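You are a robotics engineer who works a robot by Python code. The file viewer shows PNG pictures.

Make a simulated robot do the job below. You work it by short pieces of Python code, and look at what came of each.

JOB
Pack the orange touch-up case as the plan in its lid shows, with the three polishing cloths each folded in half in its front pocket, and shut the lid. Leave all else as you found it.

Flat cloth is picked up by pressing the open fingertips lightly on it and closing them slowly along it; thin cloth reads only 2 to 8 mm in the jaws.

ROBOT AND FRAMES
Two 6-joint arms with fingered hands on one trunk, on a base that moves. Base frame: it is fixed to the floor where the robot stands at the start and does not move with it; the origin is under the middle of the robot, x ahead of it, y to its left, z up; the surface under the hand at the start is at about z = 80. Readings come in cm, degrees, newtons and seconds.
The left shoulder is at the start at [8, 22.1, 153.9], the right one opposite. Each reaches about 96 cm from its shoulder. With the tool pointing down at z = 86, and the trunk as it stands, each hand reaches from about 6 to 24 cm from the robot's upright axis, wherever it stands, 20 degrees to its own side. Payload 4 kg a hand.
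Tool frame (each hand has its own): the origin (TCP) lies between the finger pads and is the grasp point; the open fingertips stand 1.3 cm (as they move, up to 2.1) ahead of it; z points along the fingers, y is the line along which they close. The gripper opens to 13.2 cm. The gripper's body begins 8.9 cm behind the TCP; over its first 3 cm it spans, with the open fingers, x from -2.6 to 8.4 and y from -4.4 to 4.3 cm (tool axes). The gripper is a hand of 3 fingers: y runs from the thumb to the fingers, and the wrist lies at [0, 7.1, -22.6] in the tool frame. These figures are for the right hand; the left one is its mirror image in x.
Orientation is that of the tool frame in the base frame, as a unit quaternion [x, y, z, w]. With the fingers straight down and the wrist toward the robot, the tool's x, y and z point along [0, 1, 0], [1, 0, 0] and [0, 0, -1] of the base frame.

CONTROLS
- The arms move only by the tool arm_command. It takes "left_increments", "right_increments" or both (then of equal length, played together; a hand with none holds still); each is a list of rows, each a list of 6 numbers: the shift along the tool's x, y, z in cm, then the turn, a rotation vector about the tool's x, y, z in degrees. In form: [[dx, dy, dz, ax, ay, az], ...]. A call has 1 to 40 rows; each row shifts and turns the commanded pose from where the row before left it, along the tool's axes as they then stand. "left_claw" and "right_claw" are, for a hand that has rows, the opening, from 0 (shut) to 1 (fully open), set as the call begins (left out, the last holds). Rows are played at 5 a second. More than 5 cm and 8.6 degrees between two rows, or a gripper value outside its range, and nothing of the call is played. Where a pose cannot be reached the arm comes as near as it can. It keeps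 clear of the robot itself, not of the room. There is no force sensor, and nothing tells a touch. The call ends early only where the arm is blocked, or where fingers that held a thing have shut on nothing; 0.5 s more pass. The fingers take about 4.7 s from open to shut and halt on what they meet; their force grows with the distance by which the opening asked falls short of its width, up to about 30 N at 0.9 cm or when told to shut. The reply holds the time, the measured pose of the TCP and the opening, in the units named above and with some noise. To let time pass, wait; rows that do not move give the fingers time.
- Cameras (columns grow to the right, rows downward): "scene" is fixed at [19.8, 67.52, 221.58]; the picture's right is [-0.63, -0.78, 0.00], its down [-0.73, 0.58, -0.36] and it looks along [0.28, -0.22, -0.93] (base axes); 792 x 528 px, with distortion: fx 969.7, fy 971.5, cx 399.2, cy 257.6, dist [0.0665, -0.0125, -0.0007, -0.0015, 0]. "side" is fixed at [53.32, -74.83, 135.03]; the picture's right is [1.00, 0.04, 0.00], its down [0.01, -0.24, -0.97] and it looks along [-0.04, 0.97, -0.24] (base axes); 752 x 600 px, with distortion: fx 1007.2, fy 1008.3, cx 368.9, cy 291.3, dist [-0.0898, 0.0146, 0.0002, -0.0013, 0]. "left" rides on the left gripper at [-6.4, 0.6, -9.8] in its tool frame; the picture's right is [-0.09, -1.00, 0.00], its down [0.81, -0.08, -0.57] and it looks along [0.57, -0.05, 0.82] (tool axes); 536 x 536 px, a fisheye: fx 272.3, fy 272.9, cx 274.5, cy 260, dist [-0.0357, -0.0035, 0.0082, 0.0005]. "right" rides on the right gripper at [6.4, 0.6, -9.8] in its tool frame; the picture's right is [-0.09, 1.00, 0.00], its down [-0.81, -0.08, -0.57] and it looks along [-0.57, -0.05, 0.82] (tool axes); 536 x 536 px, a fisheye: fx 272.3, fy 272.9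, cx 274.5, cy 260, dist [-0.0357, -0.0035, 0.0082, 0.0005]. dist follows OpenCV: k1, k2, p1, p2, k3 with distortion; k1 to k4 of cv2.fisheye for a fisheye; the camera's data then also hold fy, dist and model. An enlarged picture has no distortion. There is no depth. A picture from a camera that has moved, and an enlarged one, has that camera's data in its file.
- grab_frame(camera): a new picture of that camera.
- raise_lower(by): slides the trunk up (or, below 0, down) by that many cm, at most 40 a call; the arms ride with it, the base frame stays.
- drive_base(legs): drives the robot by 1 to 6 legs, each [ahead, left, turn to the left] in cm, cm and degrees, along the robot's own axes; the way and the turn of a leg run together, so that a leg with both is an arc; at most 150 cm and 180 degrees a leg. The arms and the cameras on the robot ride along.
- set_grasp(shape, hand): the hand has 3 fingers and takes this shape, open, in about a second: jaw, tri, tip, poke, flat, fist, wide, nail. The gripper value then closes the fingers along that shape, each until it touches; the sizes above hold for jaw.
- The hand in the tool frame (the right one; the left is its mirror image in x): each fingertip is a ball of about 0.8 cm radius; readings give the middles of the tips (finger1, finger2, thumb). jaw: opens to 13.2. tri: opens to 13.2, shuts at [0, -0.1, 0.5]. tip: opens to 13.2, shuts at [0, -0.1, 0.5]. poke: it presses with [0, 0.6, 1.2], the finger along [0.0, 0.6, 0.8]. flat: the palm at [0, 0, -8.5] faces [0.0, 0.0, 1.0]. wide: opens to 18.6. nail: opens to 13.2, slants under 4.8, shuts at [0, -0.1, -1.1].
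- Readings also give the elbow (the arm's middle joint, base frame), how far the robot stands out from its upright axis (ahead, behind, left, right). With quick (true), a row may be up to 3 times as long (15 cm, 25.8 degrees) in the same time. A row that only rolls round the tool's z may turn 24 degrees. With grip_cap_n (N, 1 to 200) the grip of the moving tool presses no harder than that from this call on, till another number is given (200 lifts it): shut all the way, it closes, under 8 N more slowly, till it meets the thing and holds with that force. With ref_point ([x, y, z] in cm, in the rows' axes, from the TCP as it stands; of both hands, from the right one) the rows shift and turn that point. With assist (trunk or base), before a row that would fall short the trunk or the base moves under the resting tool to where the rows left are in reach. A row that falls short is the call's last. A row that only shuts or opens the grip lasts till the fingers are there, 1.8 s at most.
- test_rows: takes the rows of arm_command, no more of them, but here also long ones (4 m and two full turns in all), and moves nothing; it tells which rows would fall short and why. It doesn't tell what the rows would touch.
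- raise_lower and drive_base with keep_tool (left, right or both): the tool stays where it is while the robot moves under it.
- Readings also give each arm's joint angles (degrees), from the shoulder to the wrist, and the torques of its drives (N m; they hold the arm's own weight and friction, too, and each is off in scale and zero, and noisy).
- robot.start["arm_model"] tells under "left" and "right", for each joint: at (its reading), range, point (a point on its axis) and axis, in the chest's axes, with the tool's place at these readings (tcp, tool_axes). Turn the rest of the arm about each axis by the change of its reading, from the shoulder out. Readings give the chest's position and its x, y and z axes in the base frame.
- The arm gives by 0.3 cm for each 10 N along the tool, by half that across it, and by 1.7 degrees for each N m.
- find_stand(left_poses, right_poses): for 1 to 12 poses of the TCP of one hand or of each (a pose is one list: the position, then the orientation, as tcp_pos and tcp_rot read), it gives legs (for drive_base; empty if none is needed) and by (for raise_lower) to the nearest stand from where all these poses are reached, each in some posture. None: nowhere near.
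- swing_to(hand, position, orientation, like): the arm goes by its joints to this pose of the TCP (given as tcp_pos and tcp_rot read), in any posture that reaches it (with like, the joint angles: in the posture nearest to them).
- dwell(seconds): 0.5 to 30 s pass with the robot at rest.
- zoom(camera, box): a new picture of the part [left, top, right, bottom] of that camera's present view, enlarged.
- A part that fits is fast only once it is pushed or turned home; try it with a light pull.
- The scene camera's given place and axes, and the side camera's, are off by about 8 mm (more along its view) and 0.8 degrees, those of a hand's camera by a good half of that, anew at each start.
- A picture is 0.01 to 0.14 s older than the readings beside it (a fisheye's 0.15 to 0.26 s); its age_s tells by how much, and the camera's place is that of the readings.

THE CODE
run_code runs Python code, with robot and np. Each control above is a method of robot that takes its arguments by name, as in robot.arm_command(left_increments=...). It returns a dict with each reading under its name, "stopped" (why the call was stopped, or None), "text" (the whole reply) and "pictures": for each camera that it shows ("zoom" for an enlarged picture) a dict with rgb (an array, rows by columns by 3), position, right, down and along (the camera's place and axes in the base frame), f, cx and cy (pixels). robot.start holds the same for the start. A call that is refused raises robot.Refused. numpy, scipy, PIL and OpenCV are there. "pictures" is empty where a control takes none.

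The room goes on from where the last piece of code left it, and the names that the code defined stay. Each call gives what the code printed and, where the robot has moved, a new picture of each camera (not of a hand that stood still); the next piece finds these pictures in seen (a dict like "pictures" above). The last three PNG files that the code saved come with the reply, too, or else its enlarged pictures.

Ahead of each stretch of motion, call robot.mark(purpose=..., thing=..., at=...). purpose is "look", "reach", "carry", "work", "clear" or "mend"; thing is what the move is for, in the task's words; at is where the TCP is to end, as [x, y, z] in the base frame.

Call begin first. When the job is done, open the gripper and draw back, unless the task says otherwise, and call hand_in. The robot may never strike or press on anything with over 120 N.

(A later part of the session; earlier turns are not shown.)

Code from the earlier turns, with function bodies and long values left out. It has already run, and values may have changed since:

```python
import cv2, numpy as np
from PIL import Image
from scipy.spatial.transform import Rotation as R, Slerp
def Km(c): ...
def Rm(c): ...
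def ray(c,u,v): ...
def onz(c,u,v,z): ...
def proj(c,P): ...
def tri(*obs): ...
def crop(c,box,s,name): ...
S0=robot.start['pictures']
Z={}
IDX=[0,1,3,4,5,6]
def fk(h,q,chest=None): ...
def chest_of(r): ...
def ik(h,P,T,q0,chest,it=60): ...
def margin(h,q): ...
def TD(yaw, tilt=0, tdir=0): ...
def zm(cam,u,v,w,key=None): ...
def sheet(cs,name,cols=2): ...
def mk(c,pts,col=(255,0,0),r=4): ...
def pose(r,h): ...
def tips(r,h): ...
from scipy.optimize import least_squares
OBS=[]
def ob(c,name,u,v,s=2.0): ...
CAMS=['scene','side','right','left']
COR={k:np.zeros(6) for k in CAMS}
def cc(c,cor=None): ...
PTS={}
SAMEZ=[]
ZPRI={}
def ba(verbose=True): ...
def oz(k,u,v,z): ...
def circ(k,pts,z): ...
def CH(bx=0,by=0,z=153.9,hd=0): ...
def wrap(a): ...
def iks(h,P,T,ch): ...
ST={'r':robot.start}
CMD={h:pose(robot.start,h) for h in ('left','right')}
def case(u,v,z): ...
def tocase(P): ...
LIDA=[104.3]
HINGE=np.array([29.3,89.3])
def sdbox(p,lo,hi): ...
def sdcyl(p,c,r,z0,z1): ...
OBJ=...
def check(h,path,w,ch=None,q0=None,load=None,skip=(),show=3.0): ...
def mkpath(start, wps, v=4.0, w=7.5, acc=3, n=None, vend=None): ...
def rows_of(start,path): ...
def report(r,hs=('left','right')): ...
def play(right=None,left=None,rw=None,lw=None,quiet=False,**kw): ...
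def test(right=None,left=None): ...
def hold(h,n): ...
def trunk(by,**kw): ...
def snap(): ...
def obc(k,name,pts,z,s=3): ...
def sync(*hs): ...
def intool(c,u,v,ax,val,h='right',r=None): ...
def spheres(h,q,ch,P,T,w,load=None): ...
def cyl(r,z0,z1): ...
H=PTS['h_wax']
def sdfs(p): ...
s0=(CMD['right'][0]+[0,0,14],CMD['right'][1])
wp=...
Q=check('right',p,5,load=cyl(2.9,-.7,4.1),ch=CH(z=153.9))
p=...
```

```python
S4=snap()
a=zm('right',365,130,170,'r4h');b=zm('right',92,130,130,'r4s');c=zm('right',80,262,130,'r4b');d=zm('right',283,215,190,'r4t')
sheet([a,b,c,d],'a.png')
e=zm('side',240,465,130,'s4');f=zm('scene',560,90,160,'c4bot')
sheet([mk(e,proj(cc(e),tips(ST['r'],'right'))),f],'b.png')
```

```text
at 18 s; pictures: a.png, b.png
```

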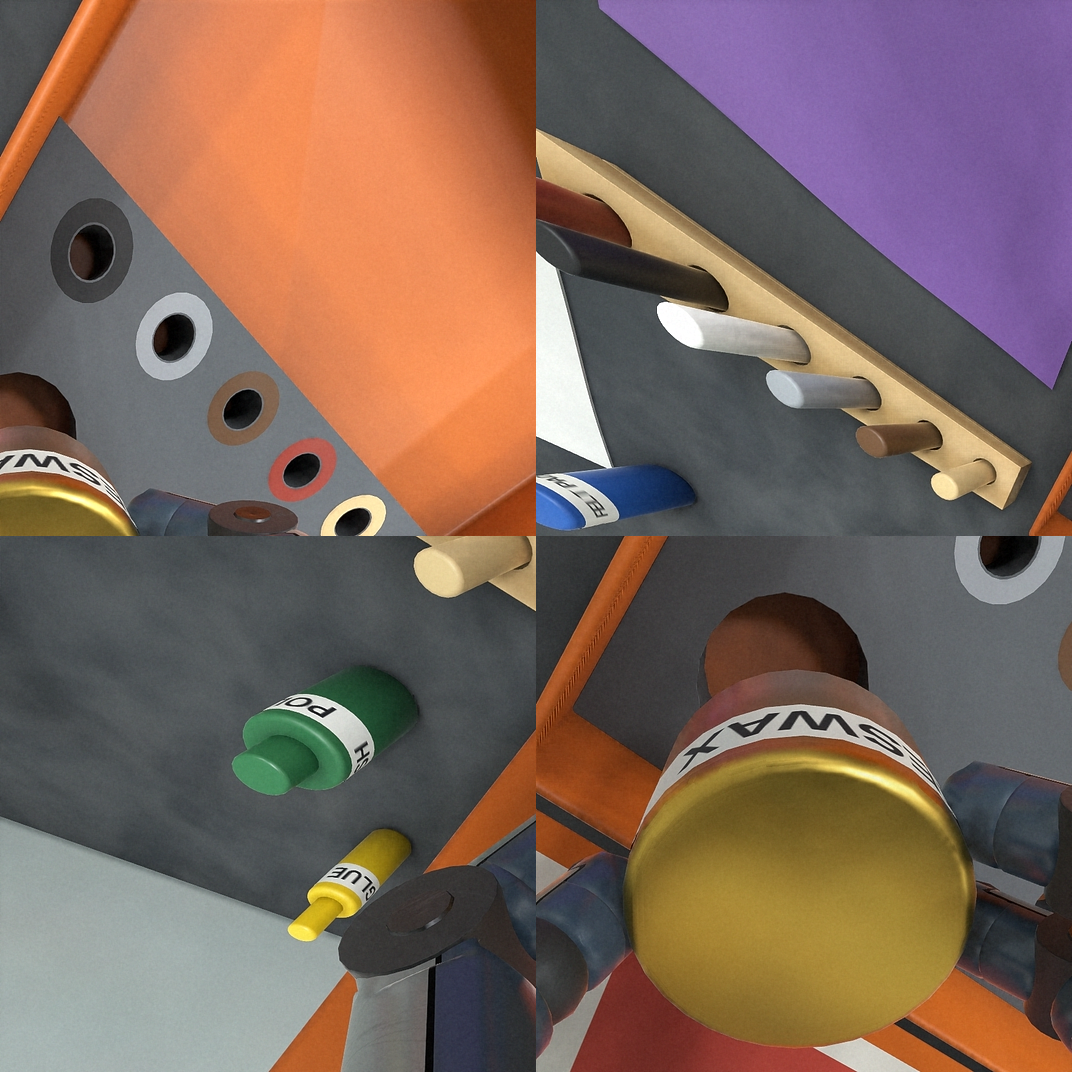

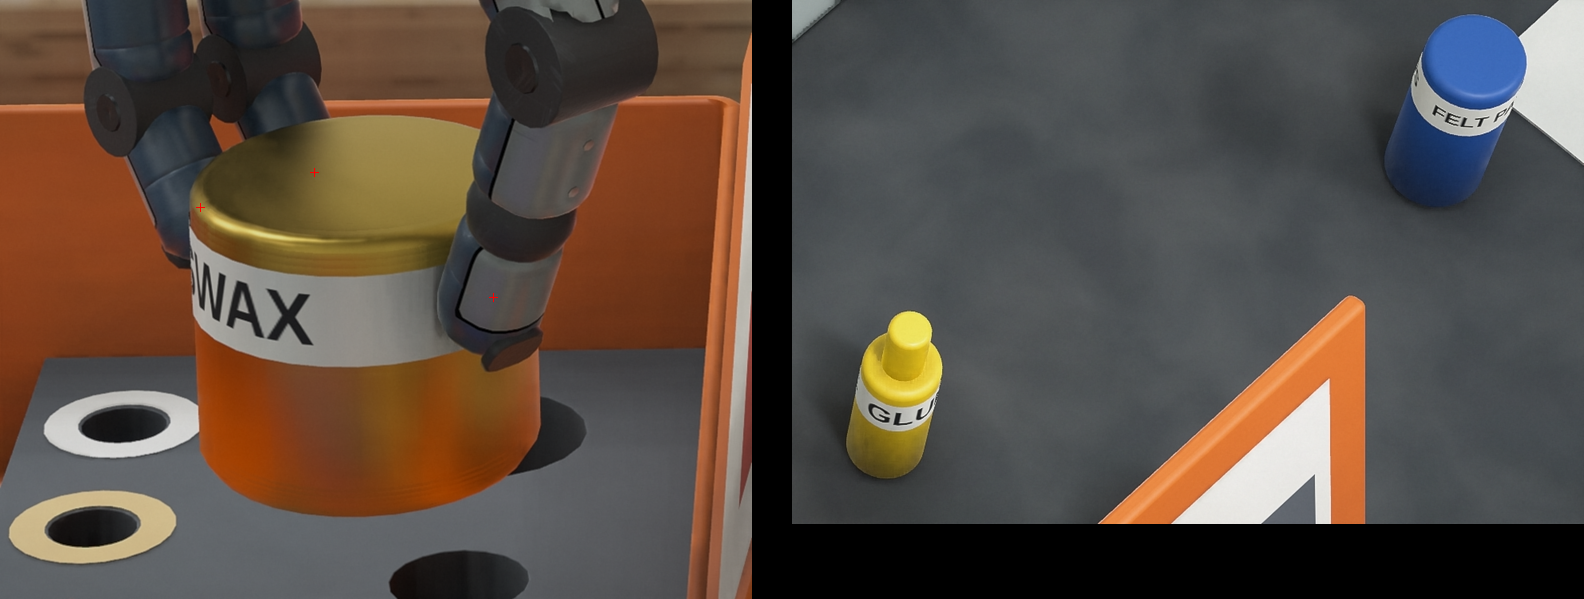

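```python
for n,p in dict(h_black=(92,252),h_grey=(175,337),h_brown=(243,409),h_red=(302,470),h_tan=(353,522),foam_rf=(59,116)).items(): ob('r4h',n,*p,1.5)
for n,p in dict(s_tan=(407,486),s_brown=(335,441),s_grey=(247,388),s_white=(142,324),pur_b=(517,389)).items(): ob('r4s',n,*p,3)
ob('r4b','polish',258,238,3);ob('r0pol','polish',273,393,3);ob('r4b','glue',301,395,2);ob('r4b','s_tan',437,36,3)
ob('c4bot','glue',118,329,2);ob('c4bot','felt',682,55,3);ob('r0felt','felt',258,319,3)
t4=tips(ST['r'],'right');ob('s4',t4[2],493,300,5)
ba(['wax','h_','glue','polish','felt','pur_a','s_'])
def fitcyl(sil,ends,c0,r0,zb,zt,fixr=False,tiltsig=2.0,rnd=0.25):
    # sil: side-outline points (pic,u,v); ends: (pic,u,v,0 bottom/1 top) outline points of the rounded ends
    RS=[ray(cc(Z[k] if isinstance(k,str) else k),u,v) for k,u,v in sil]; RE=[(*ray(cc(Z[k] if isinstance(k,str) else k),u,v),e) for k,u,v,e in ends]
    L=zt-zb
    def res(x):
        b=x[:3]; a=np.array([x[3],x[4],1.]); a/=np.linalg.norm(a); r=x[5]; o=[]
        for p,d in RS:
            n=np.cross(d,a); o.append((abs((p-b)@n)/np.linalg.norm(n)-r)/0.03)
        e1=np.cross(a,[0,1,0]);e1/=np.linalg.norm(e1);e2=np.cross(a,e1);th=np.linspace(0,2*np.pi,360)
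        for p,d,e in RE:
            C=b+a*(rnd+(x[6]-2*rnd)*e); X=C+(r-rnd)*(np.outer(np.cos(th),e1)+np.outer(np.sin(th),e2))
            t=((C-p)@a)/(d@a); ins=np.linalg.norm(p+d*t-C)<r-rnd
            dd=np.linalg.norm(np.cross(X-p,d),axis=1).min(); o.append(((-dd if ins else dd)-rnd)/0.04)
        return np.r_[o,np.degrees(x[3:5])/tiltsig,(r-r0)/(0.01 if fixr else 0.3),(x[6]-L)/0.3,(x[2]-zb)/0.5,(x[:2]-c0)/2]
    s=least_squares(res,np.r_[c0,zb,0,0,r0,L],diff_step=None); x=s.x
    print('bottom',x[:3],'tilt',np.degrees(x[3:5]),'r %.2f L %.2f'%(x[5],x[6]),'res',s.fun[:len(sil)+len(ends)].round(1)); return x
x=fitcyl([('s4',190,240),('s4',199,440),('s4',540,400)],[('s4',360,516,0),('s4',240,491,0),('s4',480,492,0),('s4',370,116,1),('s4',250,137,1),('r4t',254,134,0),('r4t',184,154,0),('r4t',334,154,0),('r4t',89,354,1),('r4t',440,364,1),('r4t',264,512,1),('r4t',140,470,1),('r4t',395,465,1),('c4',363,90,0)],np.array([36.4,14.9]),2.88,93.5,98.2)
print(pose(ST['r'],'right')[0]); print('hole',circ('r4t',[(254,56),(170,100),(328,110),(161,140),(333,140)],PTS['h_wax'][2]))
```

```text
scene [-0.26 -0.26  0.06 -0.07  1.    0.43]
side [-0.31 -0.27 -0.72  0.23 -0.26 -0.31]
right [-0.18  0.22  0.47 -0.08 -0.22 -0.02]
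left [-0.07  0.13 -0.77 -0.05 -0.05  0.17]
felt [ 63.97 -17.02  86.69] [0.04 0.06]
glue [67.61  4.95 87.95] [0.01 0.13 0.11 0.03]
h_black [28.9  12.24 83.44] [0.02 0.06]
h_brown [28.06 22.18 83.44] [0.   0.01 0.02 0.04]
h_felt [35.66 23.54 83.43] [0.   0.01]
h_glue [35.12 30.12 83.43] [0.01 0.01 0.02]
h_grey [28.46 17.23 83.44] [0.02 0.06]
h_polish [34.52 37.11 83.43] [0.01 0.03]
h_red [27.64 27.17 83.43] [0.01 0.01 0.01]
h_tan [27.22 32.14 83.43] [0.01 0.01 0.06]
h_wax [36.37 14.87 83.44] [0.]
h_white [26.81 37.15 83.44] [0.01 0.03 0.01]
polish [57.07  1.07 88.01] [0.13 0.06]
pur_a [ 37.48 -18.34  80.13] [0.03 0.06 0.14]
s_black [ 44.71 -12.06  88.18] [0.02 0.03 0.04]
s_brown [43.7  -0.07 88.18] [0.01 0.02 0.09 0.07]
s_grey [44.02 -4.08 88.18] [0.01 0.04 0.03 0.03]
s_red [ 45.06 -16.08  88.18] [0.01 0.04 0.1 ]
s_tan [43.35  3.94 88.2 ] [0.02 0.06 0.16 0.08 0.05 0.06]
s_white [44.36 -8.06 88.18] [0.02 0.02 0.03 0.05]
wax [56.02 15.09 84.66] [0.04 0.12 0.08 0.09]
fixed [0.03 0.09 0.04 0.22 0.09 0.15 0.21 0.07 0.1  0.07 0.06 0.05]
bottom [36.2  15.04 93.35] tilt [-0.09 -0.24] r 2.90 L 4.96 res [ 0.8  0.1  0.3  0.5 -1.   0.6 -0.1  0.4 -0.6  0.8 -0.2 -0.6 -1.  -0.3 -0.2  0.8 -0.3]
[36.42 14.92 97.51]
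hole (array([36.38, 14.9 ]), np.float64(6.0365460262936255))
at 18 s; pictures: none, as the robot has not moved
```

```python
r=trunk(-9.2)
a=zm('right',283,205,170,'r5');b=zm('scene',590,295,132,'c5');c=zm('side',240,520,130,'s5')
def ring(c,ctr,r,n=24,ax=(0,0)):
    th=np.arange(n)*2*np.pi/n; return proj(cc(c),np.array(ctr)+np.c_[r*np.cos(th),r*np.sin(th),0*th])
sheet([mk(a,ring(a,PTS['h_wax'],3.0),r=2),mk(b,ring(b,PTS['h_wax'],3.0),r=2)],'a.png')
```

```text
left tcp [  0.91  83.95 109.99] err [-0.01  0.02  0.04] [-0.11 -0.05  0.11] w 13.19 q [93.0, 29.0, 0.0, 97.4, -20.7, -79.5, -150.8]
right tcp [36.5  14.95 88.31] err [0.01 0.12 0.03] [0.11 0.05 0.13] w 4.96 q [-60.8, 14.7, 0.0, 84.3, -40.3, -105.6, -85.1]
t 19.8 stopped None chest [0.17, 0.39, 144.66] base [0.26, -0.09, -0.2]
at 20 s; pictures: scene, right, left, side, a.png
```

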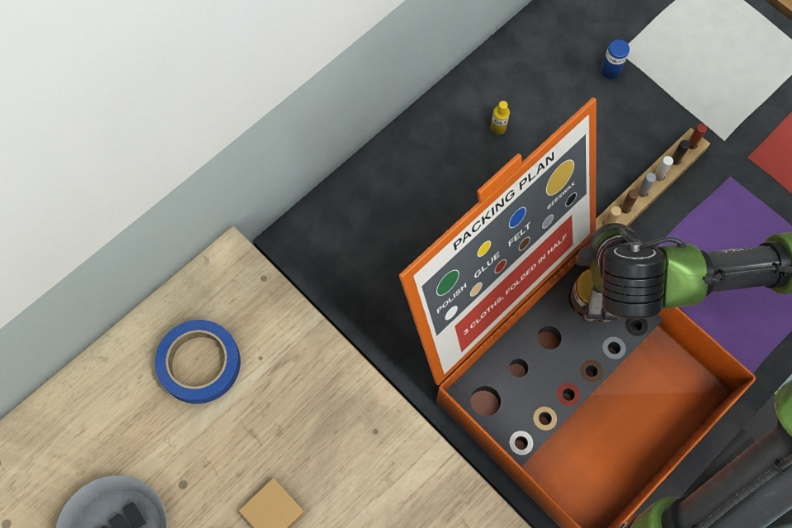

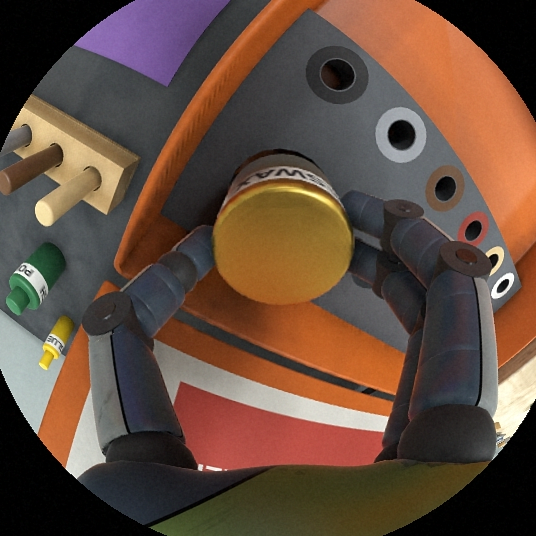

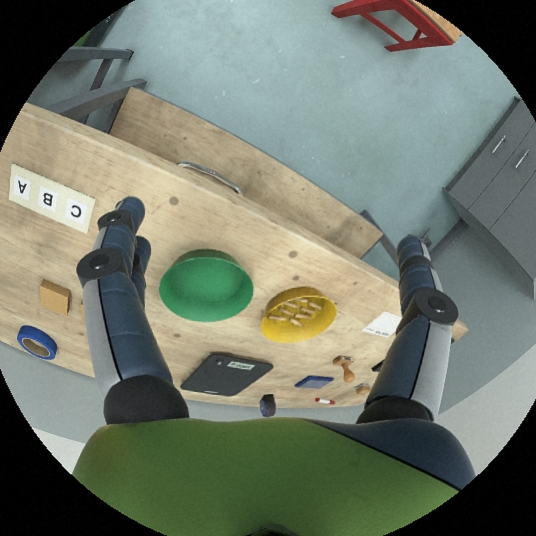

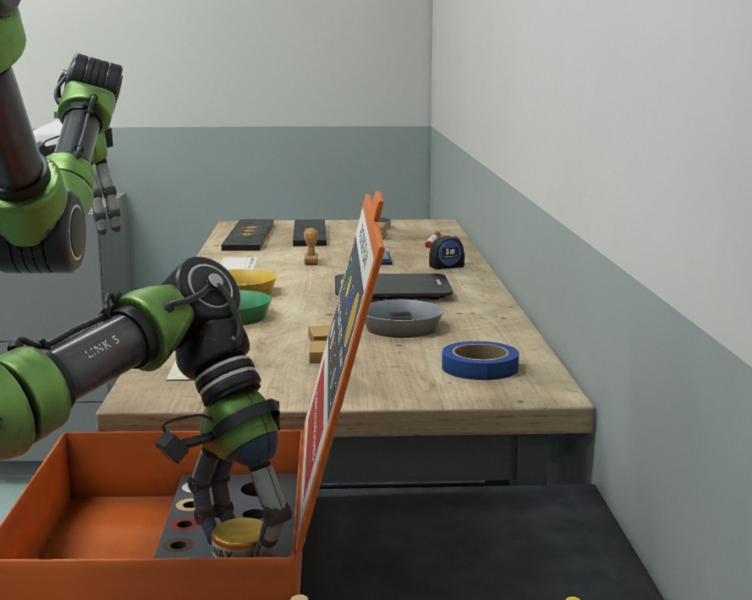

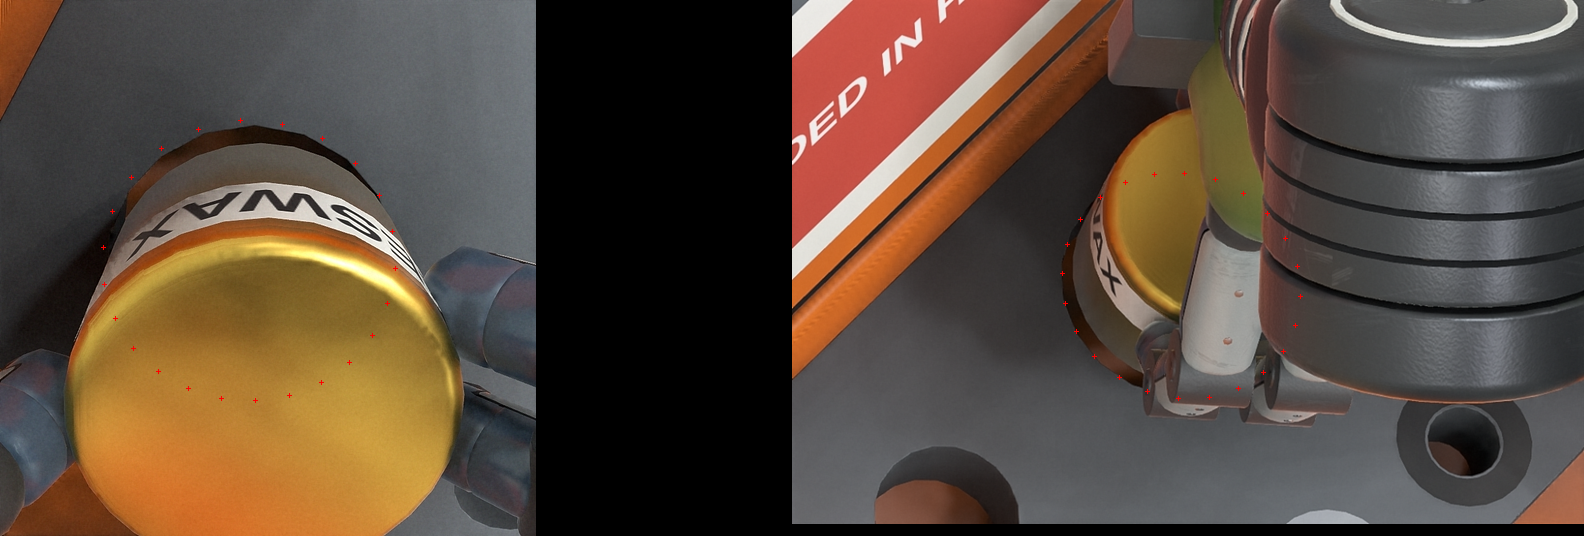

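```python
x=fitcyl([],[('r5',255,142,0),('r5',190,157,0),('r5',330,160,0),('r5',150,190,0),('r5',65,400,1),('r5',464,400,1),('c5',283,275,0),('c5',305,335,0),('c5',345,372,0),('c5',313,200,1),('c5',395,108,1)],np.array([36.3,15.0]),2.9,84.15,89.1,fixr=True,tiltsig=0.5)
print('hole r5',circ('r5',[(255,125),(203,133),(126,192),(322,143),(376,192),(110,238)],PTS['h_wax'][2]))
print('hole c5',circ('c5',[(270,273),(276,243),(284,331),(302,356),(350,387),(289,219)],PTS['h_wax'][2]))
```

```text
bottom [36.26 15.   84.4 ] tilt [0.25 0.1 ] r 2.90 L 4.81 res [ 0.3  0.6 -0.4 -1.  -1.2 -0.7 -0.8 -0.6  0.6  0.1  1.1]
hole r5 (array([36.37, 14.93]), np.float64(5.913934765172467))
hole c5 (array([36.43, 14.97]), np.float64(5.7767964982070685))
at 20 s; pictures: none, as the robot has not moved
```

```python
P,T=CMD['right']; xy=P[:2]+[0.12,-0.10]
p=[(np.r_[xy,z],T) for z in (88.0,87.6,87.2,86.7,86.1,85.5,85.1,84.95)]
r=play(p)
print(r['right_joint torques'],r['right_fingertips'])
a=zm('right',283,215,250,'r6');b=zm('scene',590,295,132,'c6')
sheet([a,b],'a.png')
```

```text
right tcp [36.64 14.8  84.98] err [0.03 0.07 0.03] [0.   0.   0.13] w 4.96 q [-60.6, 14.7, 0.0, 78.7, -39.5, -101.2, -81.6]
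t 21.8 stopped None chest [0.15, 0.35, 144.67] base [0.26, -0.09, -0.2]
[0.12, 16.66, -4.43, 8.35, -0.7, -0.23, 0.01] [[1.21, 3.32, 0.46], [-1.21, 3.29, 0.49], [0.02, -3.28, 0.4]]
at 22 s; pictures: scene, right, side, a.png
```

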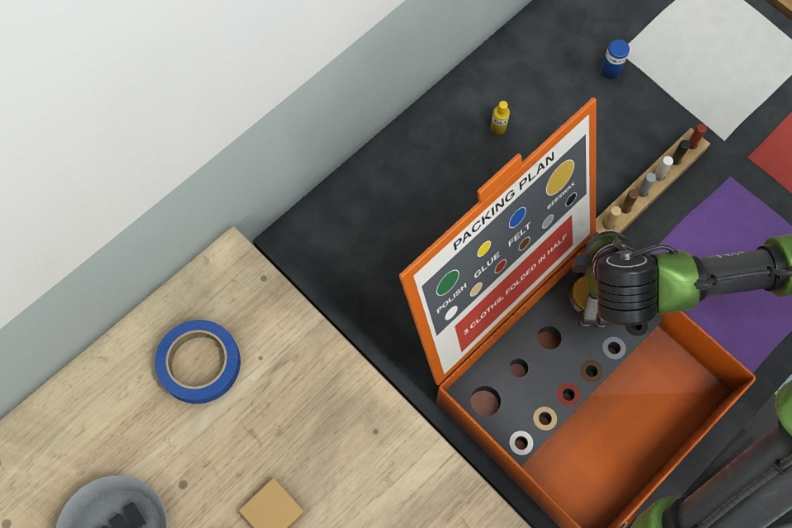

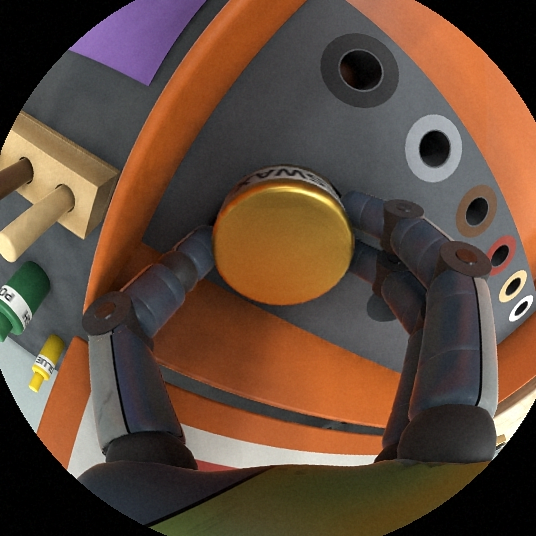

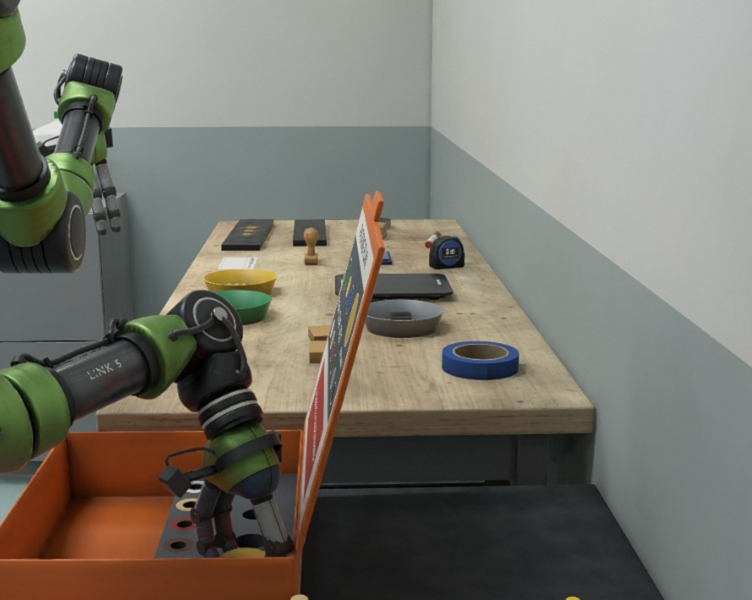

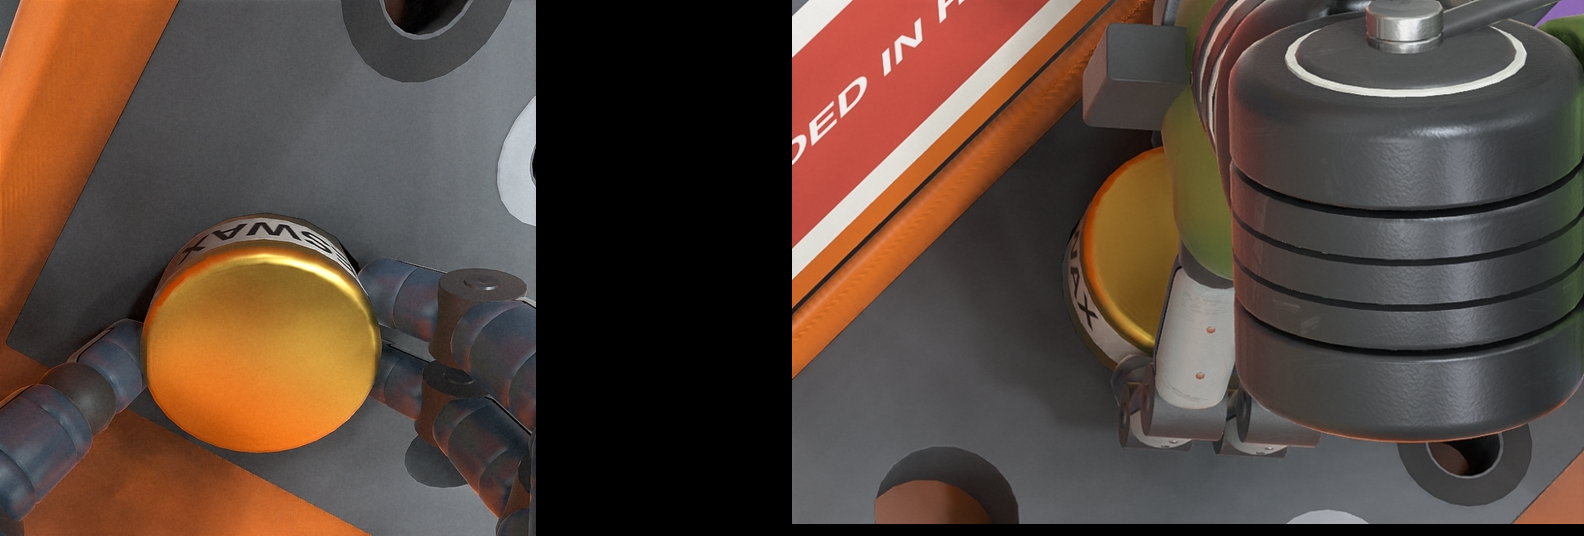

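```python
print('polish body');xp=fitcyl([('r0pol',157,200),('r0pol',154,310),('r0pol',379,310),('r0pol',347,180),('r4b',320,148),('r4b',390,218)],[('r0pol',248,114,0),('r0pol',190,135,0),('r4b',380,130,0),('r4b',417,175,0),('r0pol',170,385,1),('r0pol',362,385,1),('r4b',243,198,1),('r4b',325,255,1)],np.array([57.1,1.05]),2.1,80.1,86.2,tiltsig=0.1,rnd=0.4)
print('glue body');xg=fitcyl([('c4bot',60,400),('c4bot',143,420),('r1glue',200,237),('r1glue',150,365)],[('c4bot',95,477,0),('r1glue',93,305,0),('c4bot',72,355,1),('c4bot',149,365,1),('r1glue',240,391,1),('r1glue',310,265,1),('r0glue',300,300,1),('r0glue',220,378,1)],np.array([67.7,5.0]),1.25,80.1,86,tiltsig=0.1,rnd=0.3)
print('felt');xf=fitcyl([('c4bot',600,135),('c4bot',702,160),('r0felt',170,200),('r0felt',285,215)],[('c4bot',642,206,0),('c4bot',682,14,1),('r0felt',215,113,0),('r0felt',260,357,1)],np.array([64,-17]),1.65,80.1,86.7,tiltsig=0.1,rnd=0.4)
print(circ('r0pol',[(214,393),(333,393),(273,341),(273,445)],87.8))
HW=PTS['h_wax']; P0,T0=CMD['right']
OBJ['polish']=((57.1,1.05),2.1,86.2);OBJ['polishcap']=((57.1,1.05),1.05,88)
wp=[((P0[0]-.3,P0[1]+.3,91),TD(137)),((37.5,10,95),TD(147)),((46,2,95),TD(168)),((55.5,1.05,93),TD(180)),((57.1,1.05,91),TD(180))]
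p=mkpath(CMD['right'],wp,v=4,w=7.5);Q=check('right',p,6.3)
for yaw in (170,180,190): check('right',[(np.array([57.1,1.05,z]),TD(yaw)) for z in (91,87.7)],4,q0=Q[-1])
Q=check('right',[(np.array([34.5,37.1,z]),TD(205)) for z in (98,94,91,88)],2.8,q0=[-65,40,0,50,-30,-65,-130])
```

```text
polish body
bottom [57.08  1.17 80.19] tilt [-0.02  0.02] r 2.12 L 6.28 res [-1.5 -0.5 -1.3 -0.8 -0.7  5.6 -1.4 -0.4  5.2 -3.8 -0.6 -0.3  1.3 -0.8]
glue body
bottom [67.55  4.97 80.44] tilt [0.   0.02] r 1.35 L 5.29 res [ 1.   2.2 -0.7 -0.8 -0.2 -0.6 -0.6 -1.6  0.8  0.1  0.7 -0.8]
felt
bottom [ 63.9  -17.19  79.66] tilt [-0.02  0.  ] r 1.73 L 7.16 res [ 0.6  1.4 -1.3 -0.3 -0.9 -1.3  1.1  1.2]
(array([57.08,  0.97]), np.float64(2.140532754795013))
right 12 rows; ik err 0.01 margin 6 at 2 max dq 10.4 end q [ -29.   16.    0.   87.  -19.  -68. -150.] {'lid': (0.6, 'finger', 0), 'walls': (0.5, 'finger', 0), 'foam': (1.0, 'finger', 0)}
right 2 rows; ik err 0.00 margin 33 at 0 max dq 5.1 end q [ -30.   17.    0.   80.  -27.  -67. -136.] {'lid': (2.7, 'wrist', 0), 'polish': (0.4, 'finger', 1), 'polishcap': (0.9, 'finger', 1)}
right 2 rows; ik err 0.01 margin 22 at 0 max dq 5.1 end q [ -29.   16.    0.   82.  -20.  -63. -148.] {'polish': (0.4, 'finger', 1), 'polishcap': (0.9, 'finger', 1)}
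right 2 rows; ik err 0.00 margin 11 at 0 max dq 5.2 end q [ -27.   15.    0.   83.  -13.  -60. -160.] {'polish': (0.4, 'finger', 1), 'polishcap': (0.9, 'finger', 1)}
right 4 rows; ik err 0.00 margin 37 at 3 max dq 7.0 end q [ -70.   38.    0.   47.  -32.  -59. -124.] {'lid': (0.4, 'finger', 3), 'walls': (1.0, 'finger', 3)}
at 22 s; pictures: none, as the robot has not moved
```

```python
wp=[((P0[0]-.15,P0[1]+.15,88),TD(137)),((P0[0]-.3,P0[1]+.1,91.3),TD(138)),((37.5,10,94.5),TD(148)),((46,2,94.5),TD(168)),((55.5,1.05,92.5),TD(180)),((57.08,1.07,90.8),TD(180))]
p=mkpath(CMD['right'],wp,v=3.8,w=7.5);Q=check('right',p,6.2)
robot.mark(purpose='clear',thing='beeswax tin',at=[float(v) for v in P0])
r=play(hold('right',1),rw=6.2)
robot.mark(purpose='reach',thing='polish bottle',at=[57.1,1.05,87.75])
r=play(p)
a=zm('right',280,200,150,'r7');b=zm('scene',590,295,132,'c7')
sheet([mk(a,ring(a,(57.08,1.07,87.8),1.07),r=2),b],'a.png')
```

```text
right 13 rows; ik err 0.01 margin 7 at 3 max dq 9.5 end q [ -29.   16.    0.   86.  -19.  -67. -149.] {'lid': (0.5, 'finger', 0), 'walls': (0.4, 'finger', 0), 'foam': (0.9, 'finger', 0), 'polishcap': (2.8, 'finger', 12)}
right tcp [36.63 14.79 84.99] err [0.02 0.06 0.04] [ 0.05 -0.11  0.13] w 6.15 q [-60.6, 14.7, 0.0, 78.8, -39.5, -101.2, -81.7]
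t 23.0 stopped None chest [0.14, 0.35, 144.67] base [0.26, -0.09, -0.2]
right tcp [57.09  1.07 90.78] err [ 0.01  0.   -0.02] [ 0.    0.   -0.16] w 6.15 q [-28.7, 15.3, 0.0, 87.5, -19.6, -67.7, -149.4]
t 26.1 stopped None chest [0.19, 0.29, 144.67] base [0.26, -0.09, -0.2]
at 26 s; pictures: scene, right, side, a.png
```

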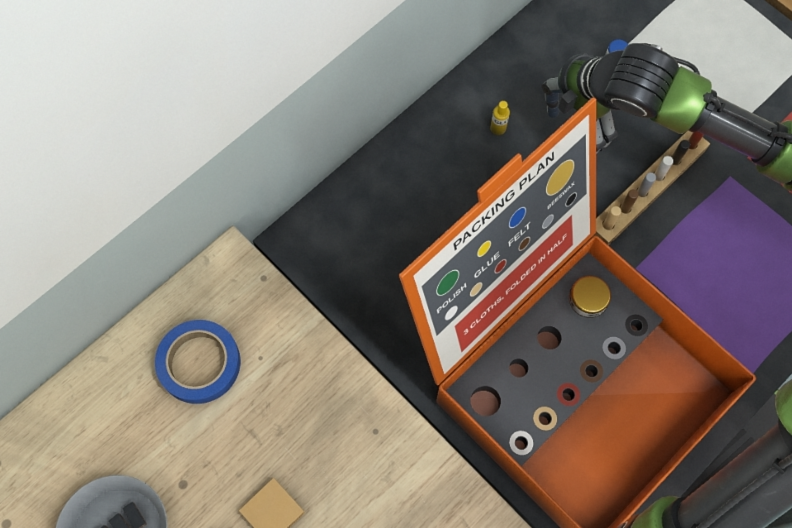

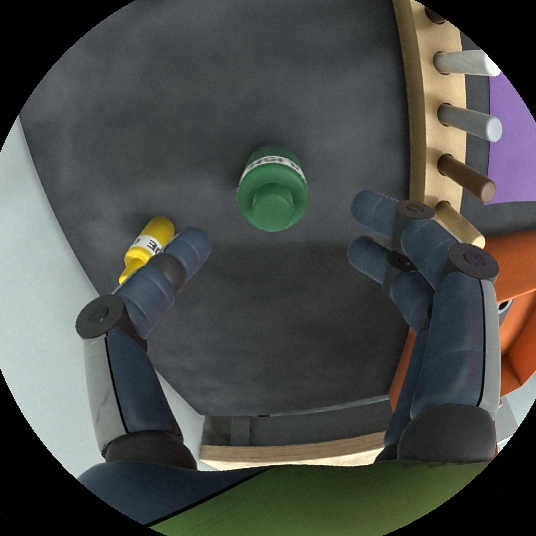

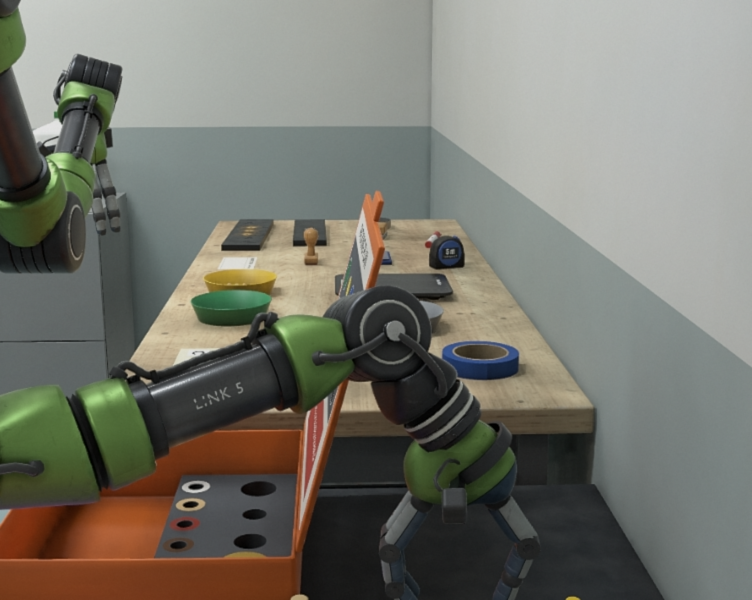

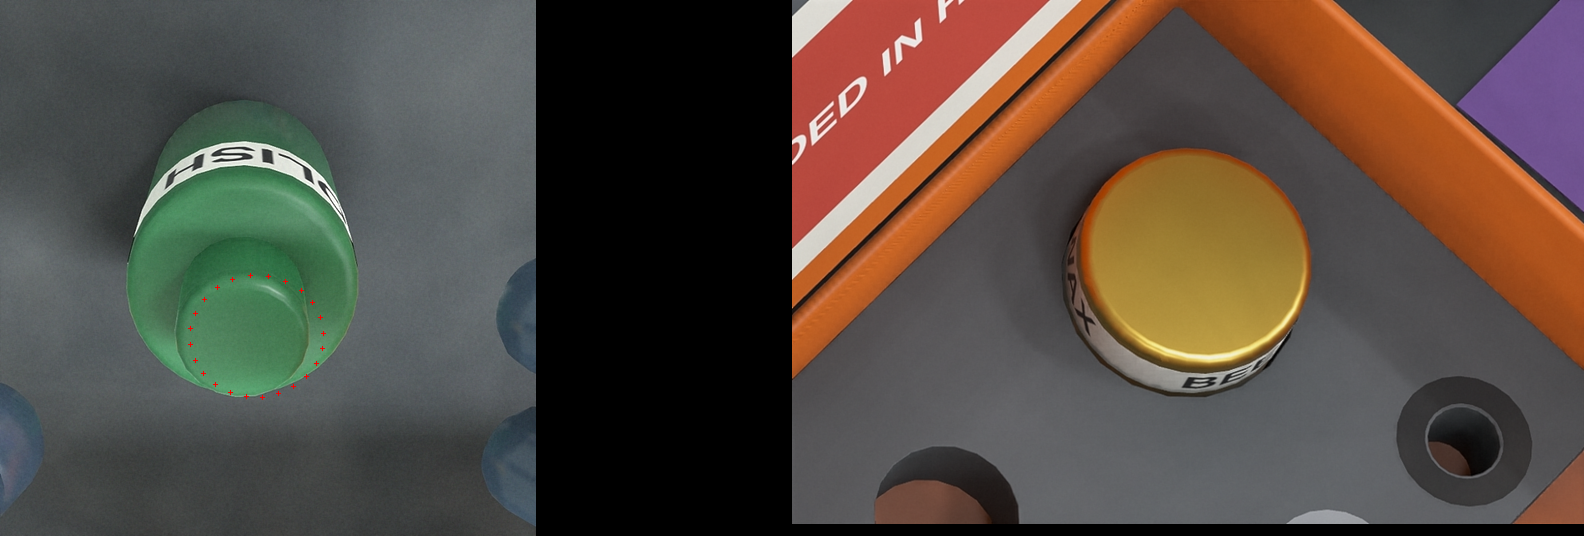

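```python
S7=snap(); t7=tips(ST['r'],'right')
a=zm('right',192,245,90,'r7t');b=zm('right',372,232,110,'r7f');c=zm('right',470,130,130,'r7s')
def ball(c,p,r=0.8):
    k=cc(c); d=p-k['position']; d/=np.linalg.norm(d); e1=np.cross(d,[0,0.3,1]);e1/=np.linalg.norm(e1);e2=np.cross(d,e1);th=np.arange(20)*np.pi/10
    return proj(k,p+r*(np.outer(np.cos(th),e1)+np.outer(np.sin(th),e2)))
sheet([mk(a,np.r_[ball(a,t7[2]),proj(cc(a),t7)],r=2),mk(b,np.r_[ball(b,t7[0]),ball(b,t7[1]),proj(cc(b),t7)],r=2),mk(c,proj(cc(c),[PTS[n] for n in PTS if n[:2]=='s_']),r=2)],'a.png',3)
print(proj(cc(a),t7),proj(cc(b),t7),proj(cc(c),[PTS[n] for n in ('s_white','s_grey','s_brown')]))
```

```text
[[1231.92   63.99]
 [1204.74  327.93]
 [ 273.07  292.5 ]] [[ 212.    179.08]
 [ 191.45  378.63]
 [-512.94  351.84]] [[382.24 206.27]
 [296.36 395.67]
 [242.34 514.03]]
at 26 s; pictures: a.png
```

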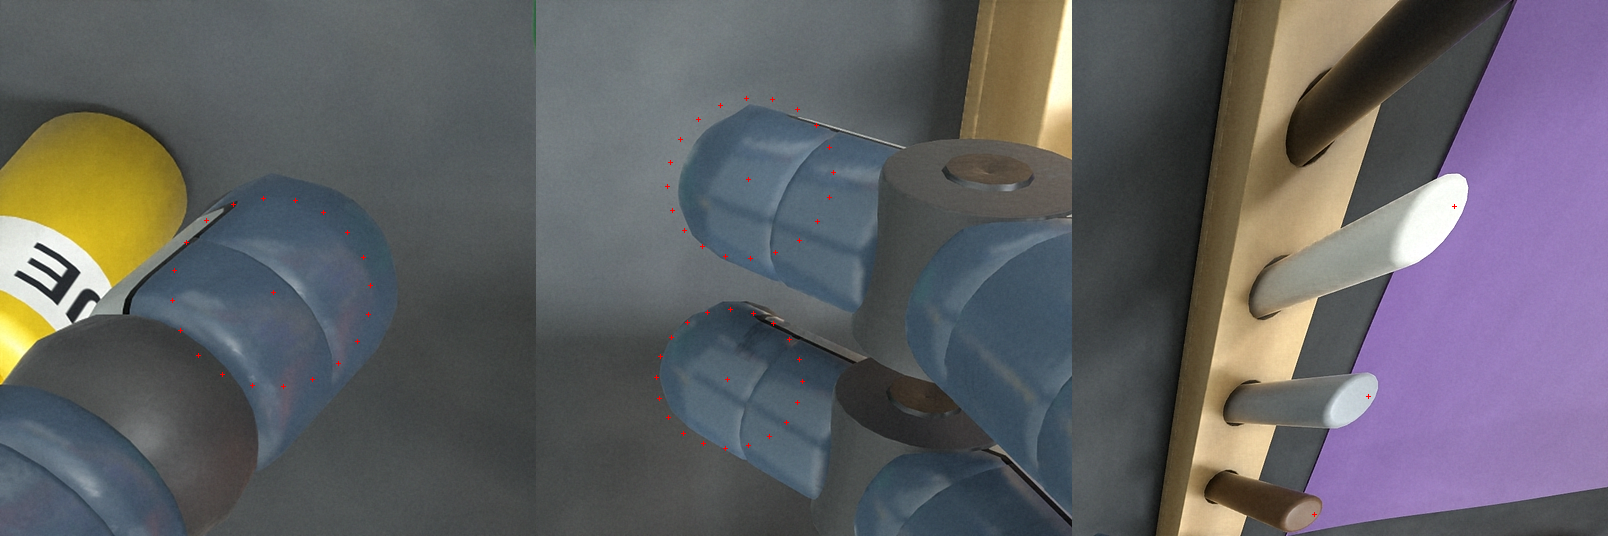

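```python
SH={}
def shot(c): return (c['cam'],)+tuple(np.round(c['position'],2)) if c['cam'] in ('right','left') else None
def cc(c,cor=None,useshot=True):
    x=(cor or COR)[c['cam']].copy()
    if useshot and shot(c) in SH: x=x+SH[shot(c)]
    M=R.from_matrix(Rm(c)).as_matrix(); N=M@R.from_rotvec(np.radians(x[3:])).as_matrix()
    d=dict(c); d['position']=np.array(c['position'])+M@x[:3]; d['right'],d['down'],d['along']=N.T; return d
def ba(verbose=True):
    names=sorted({o[3] for o in OBS if isinstance(o[3],str)}); shots=sorted({shot(o[0]) for o in OBS if isinstance(o[3],str) and shot(o[0])})
    pre=[]
    for c,u,v,n,s in OBS:
        o,d=ray(c,u,v); M=R.from_matrix(Rm(c)).as_matrix(); dl=np.linalg.solve(Rm(c),d); dl/=np.linalg.norm(dl)
        pre.append((CAMS.index(c['cam']),o,M,dl,s/c['f']*(dl[2]**1.5 if 'dist' not in c else 1),shots.index(shot(c)) if isinstance(n,str) and shot(c) else -1))
    x0=[]
    for n in names:
        if n not in PTS:
            L=[(cc(c),u,v) for c,u,v,m,s in OBS if isinstance(m,str) and m==n]
            PTS[n]=tri(*L)[0] if len({tuple(np.round(l[0]['position'])) for l in L})>1 else onz(*L[0],ZPRI.get(n,(84,))[0])
        x0+=list(PTS[n])
    ns=len(shots); x0=np.r_[np.concatenate([COR[k] for k in CAMS]),np.zeros(6*ns),x0]; o3=24+6*ns
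    ci,O,MM,D,SG,si=[np.array([p[i] for p in pre]) for i in range(6)]
    pi=np.array([names.index(o[3]) if isinstance(o[3],str) else -1 for o in OBS]); FX=np.array([np.zeros(3) if isinstance(o[3],str) else o[3] for o in OBS],float)
    sig=np.array([[.6,.6,1.2,.6,.6,.6]]*2+[[.3,.3,.5,.3,.3,.3]]*2); ss=np.array([.07,.07,.07,.13,.13,.13])
    def res(x,raw=False):
        C=x[:24].reshape(4,6); Sx=np.r_[x[24:o3].reshape(-1,6),np.zeros((1,6))]; Pn=x[o3:].reshape(-1,3)
        P=np.where(pi[:,None]>=0,Pn[pi],FX); X=C[ci]+Sx[si]
        q=np.einsum('nij,ni->nj',MM,P-O)-X[:,:3]
        q=np.einsum('nij,ni->nj',R.from_rotvec(np.radians(X[:,3:])).as_matrix(),q)
        dist=np.linalg.norm(q,axis=1); e=np.cross(q,D)
        if raw: return np.linalg.norm(e,axis=1)
        s=np.sqrt((SG*dist)**2+0.015**2+np.where(pi<0,np.where(ci<2,0.09**2,0.06**2),0))
        ex=[]
        for g in SAMEZ:
            zz=np.array([Pn[names.index(n),2] for n in g if n in names])
            if len(zz)>1: ex+=list((zz-zz.mean())/0.03)
        for n,(z,s_) in ZPRI.items():
            if n in names: ex.append((Pn[names.index(n),2]-z)/s_)
        return np.r_[(e/s[:,None]).ravel(),(C/sig).ravel(),(Sx[:-1]/ss).ravel(),ex,(x[o3:]-x0[o3:])/50]
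    s=least_squares(res,x0,loss='soft_l1',f_scale=2)
    for i,k in enumerate(CAMS): COR[k]=s.x[6*i:6*i+6]
    for i,k in enumerate(shots): SH[k]=s.x[24+6*i:30+6*i]
    for i,n in enumerate(names): PTS[n]=s.x[o3+3*i:o3+3+3*i]
    e=res(s.x,True)
    if verbose:
        for k in CAMS: print(k,COR[k])
        for k in shots[-12:]: print(k[0],np.array(k[1:]),SH[k])
        for i,n in enumerate(names):
            if verbose is True or any(n.startswith(v) for v in verbose): print(n,PTS[n],e[pi==i])
        print('fixed',e[pi<0])
ob('r7t',t7[2],292,278,8);ob('r7f',t7[0],219,183,5);ob('r7f',t7[1],193,373,5)
ob('r7s','s_white',362,219,3);ob('r7s','s_grey',282,399,3);ob('r7s','s_brown',232,514,3);ob('r7','polish',242,342,3)
# close views over the wax hole
for n,p in dict(h_black=(337,74),h_grey=(401,135),h_brown=(445,188),h_white=(503,286),pur_b=(168,86)).items(): pass
obc('r5','h_wax',[(255,125),(203,133),(126,192),(322,143),(376,192),(110,238)],83.44,4)
ba(['wax','h_','glue','polish','felt','pur_a','s_'])
```

```text
r5 [36.37 14.93] 5.91
scene [-0.06 -0.39 -0.09 -0.13  0.9   0.34]
side [-0.2  -0.18 -0.71  0.28 -0.33 -0.36]
right [-0.25  0.24  0.4   0.01  0.03  0.02]
left [-0.07  0.13 -0.79 -0.05 -0.05  0.17]
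right [ 31.51  10.61 107.35] [-0.06  0.02  0.07 -0.04  0.02 -0.09]
right [31.6  10.64 98.15] [-0.02  0.    0.   -0.   -0.02 -0.  ]
right [ 56.38  -5.33 100.63] [ 0.09  0.02 -0.04  0.    0.09  0.03]
right [ 56.58  14.83 108.44] [ 0.04  0.01 -0.01 -0.03 -0.01  0.14]
right [60.8  18.65 98.64] [ 0.03  0.03  0.01 -0.02  0.02  0.01]
right [ 60.84  18.68 112.56] [-0.04 -0.02 -0.02  0.07 -0.09 -0.01]
felt [ 63.99 -16.8   86.91] [0.04 0.03]
glue [67.72  4.98 87.89] [0.01 0.04 0.04 0.01]
h_black [28.92 12.23 83.44] [0.02 0.02]
h_brown [28.06 22.17 83.43] [0.   0.01 0.03 0.03]
h_felt [35.66 23.55 83.43] [0.01 0.01]
h_glue [35.11 30.13 83.43] [0.01 0.01 0.03]
h_grey [28.47 17.22 83.44] [0.02 0.04]
h_polish [34.5  37.12 83.43] [0.01 0.03]
h_red [27.63 27.17 83.43] [0.   0.02 0.  ]
h_tan [27.2  32.14 83.43] [0.02 0.01 0.05]
h_wax [36.39 14.89 83.44] [0.01 0.02]
h_white [26.78 37.15 83.43] [0.01 0.02 0.01]
polish [57.19  1.05 87.94] [0.08 0.04 0.03]
pur_a [ 37.58 -18.38  80.06] [0.04 0.04 0.12]
s_black [ 44.8  -12.04  88.15] [0.02 0.02 0.01]
s_brown [43.76 -0.06 88.15] [0.01 0.02 0.05 0.05 0.05]
s_grey [44.1  -4.07 88.15] [0.02 0.02 0.02 0.02 0.04]
s_red [ 45.14 -16.06  88.15] [0.01 0.03 0.08]
s_tan [43.39  3.95 88.17] [0.03 0.04 0.17 0.1  0.05 0.03]
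s_white [44.44 -8.03 88.16] [0.01 0.01 0.01 0.04 0.02]
wax [56.06 15.12 84.68] [0.02 0.05 0.03 0.06]
fixed [0.04 0.08 0.04 0.28 0.12 0.15 0.18 0.07 0.1  0.07 0.07 0.04 0.18 0.08 0.07]
at 26 s; pictures: none, as the robot has not moved
```

```python
p=mkpath(CMD['right'],[((57.43,1.05,87.75),TD(180))],v=1.0,acc=2)
r=play(p,rw=3.8)
r=play(hold('right',1),rw=0,grip_cap_n=15)
print(r['right_fingertips'])
OBJ.pop('polish');OBJ.pop('polishcap');OBJ['wax']=((36.39,14.89),2.9,85.3)
HP=PTS['h_polish']; off=TD(205)@np.array([0,0.22,0]); tgt=HP-off
wp=[((57.3,.8,93),TD(180)),((53,0,99.5),TD(180)),((41,2,100),TD(185)),((33.5,14,99.5),TD(192)),((33.3,30,97),TD(203)),((tgt[0],tgt[1],93.5),TD(205)),((tgt[0],tgt[1],92.0),TD(205))]
p=mkpath(CMD['right'],wp,v=4,w=7.5);Q=check('right',p,1.7,load=cyl(2.1,1.3,7.7))
a=zm('right',280,225,170,'r8');Image.fromarray(a['rgb']).save('a.png')
test(p+[(np.array([tgt[0],tgt[1],88]),TD(205))])
```

```text
right tcp [57.42  1.07 87.73] err [-0.01  0.02 -0.02] [ 0.    0.   -0.16] w 3.67 q [-28.6, 15.4, 0.0, 82.3, -20.3, -62.7, -147.6]
t 27.6 stopped None chest [0.19, 0.29, 144.67] base [0.26, -0.09, -0.2]
right tcp [57.42  1.07 87.7 ] err [-0.01  0.02 -0.05] [-0.16  0.   -0.16] w 1.43 q [-28.6, 15.4, 0.0, 82.3, -20.3, -62.7, -147.6]
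t 29.3 stopped None chest [0.21, 0.29, 144.67] base [0.26, -0.09, -0.2]
[[1.2, 1.4, 0.47], [-1.19, 1.44, 0.52], [-0.02, -1.44, 0.35]]
right 20 rows; ik err 0.01 margin 18 at 4 max dq 11.0 end q [ -70.   37.    0.   55.  -30.  -65. -129.] {'lid': (1.5, 'finger', 19), 'walls': (0.8, 'load', 19), 'foam': (0.8, 'load', 19), 'table': (0.5, 'load', 0)}
every row is in reach
right fingertips at the last pose, as now bent (base frame): [[34.0, 35.6, 87.5], [32.9, 37.7, 87.5], [36.0, 37.9, 87.7]]
at 29 s; pictures: scene, right, side, a.png
```

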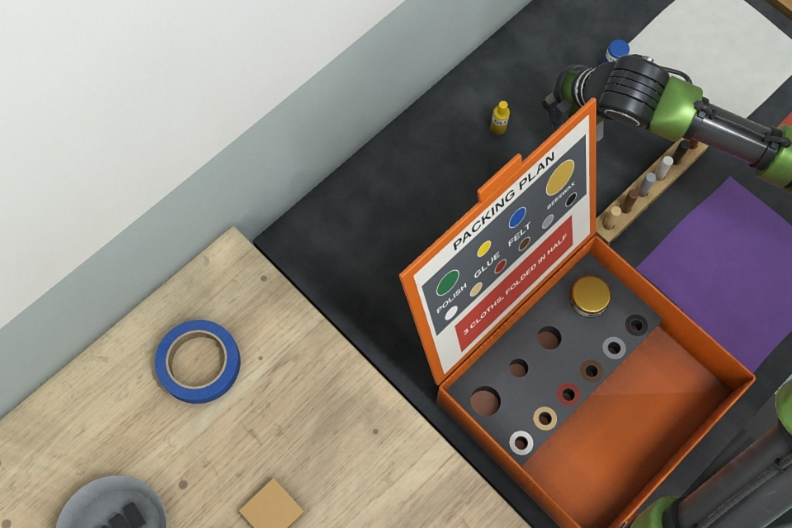

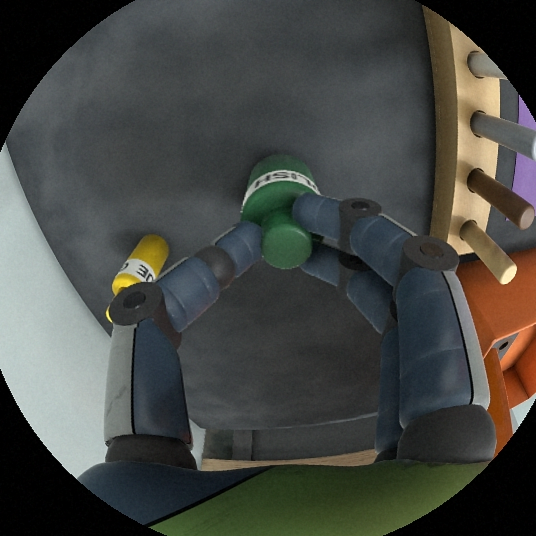

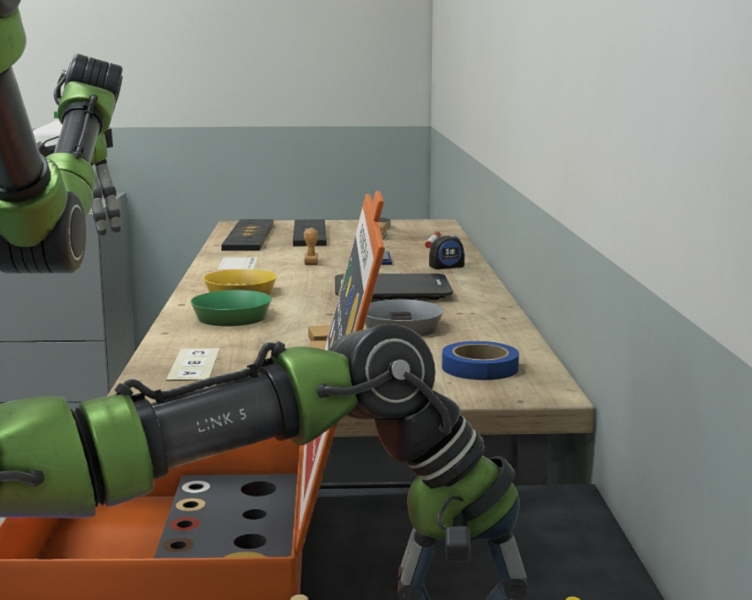

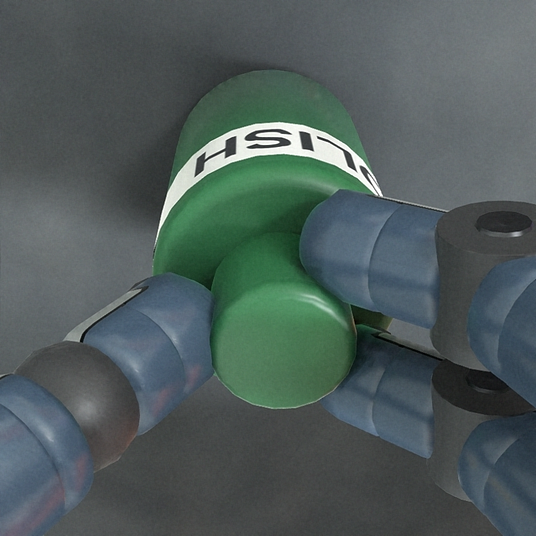

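```python
robot.mark(purpose='carry',thing='polish bottle',at=[34.7,37.2,88.1])
r=play(p)
def look3(key,ctr,rad,ws=(150,132,125)):
    out=[]
    for cam,w in zip(('right','scene','side'),ws):
        if not w: continue
        base=dict(robot.grab_frame(camera=cam)['pictures'][cam],cam=cam) if cam=='right' else S0[cam]
        u,v=proj(cc(base),[ctr])[0]; c=zm(cam,u,v,w,key+cam[:2]); out.append(c)
    return out
def wide(ims,name):
    ims=[i['rgb'] if isinstance(i,dict) else i for i in ims]; h=max(i.shape[0] for i in ims)
    Image.fromarray(np.concatenate([np.pad(i,((0,h-i.shape[0]),(0,0),(0,0))) for i in ims],1)).save(name)
cs=look3('p9',HP+[0,0,3],2.18)
wide([mk(c,ring(c,HP,2.18),r=2) for c in (cs[0],cs[2])],'a.png');wide([mk(cs[1],ring(cs[1],HP,2.18),r=2)],'b.png')
```

```text
right tcp [34.78 37.26 91.97] err [ 0.08  0.04 -0.03] [0.12 0.19 0.  ] w 1.29 q [-70.0, 36.2, 0.0, 56.9, -29.8, -65.4, -129.0]
t 33.9 stopped None chest [0.13, 0.44, 144.67] base [0.26, -0.09, -0.2]
at 34 s; pictures: scene, right, side, a.png, b.png
```

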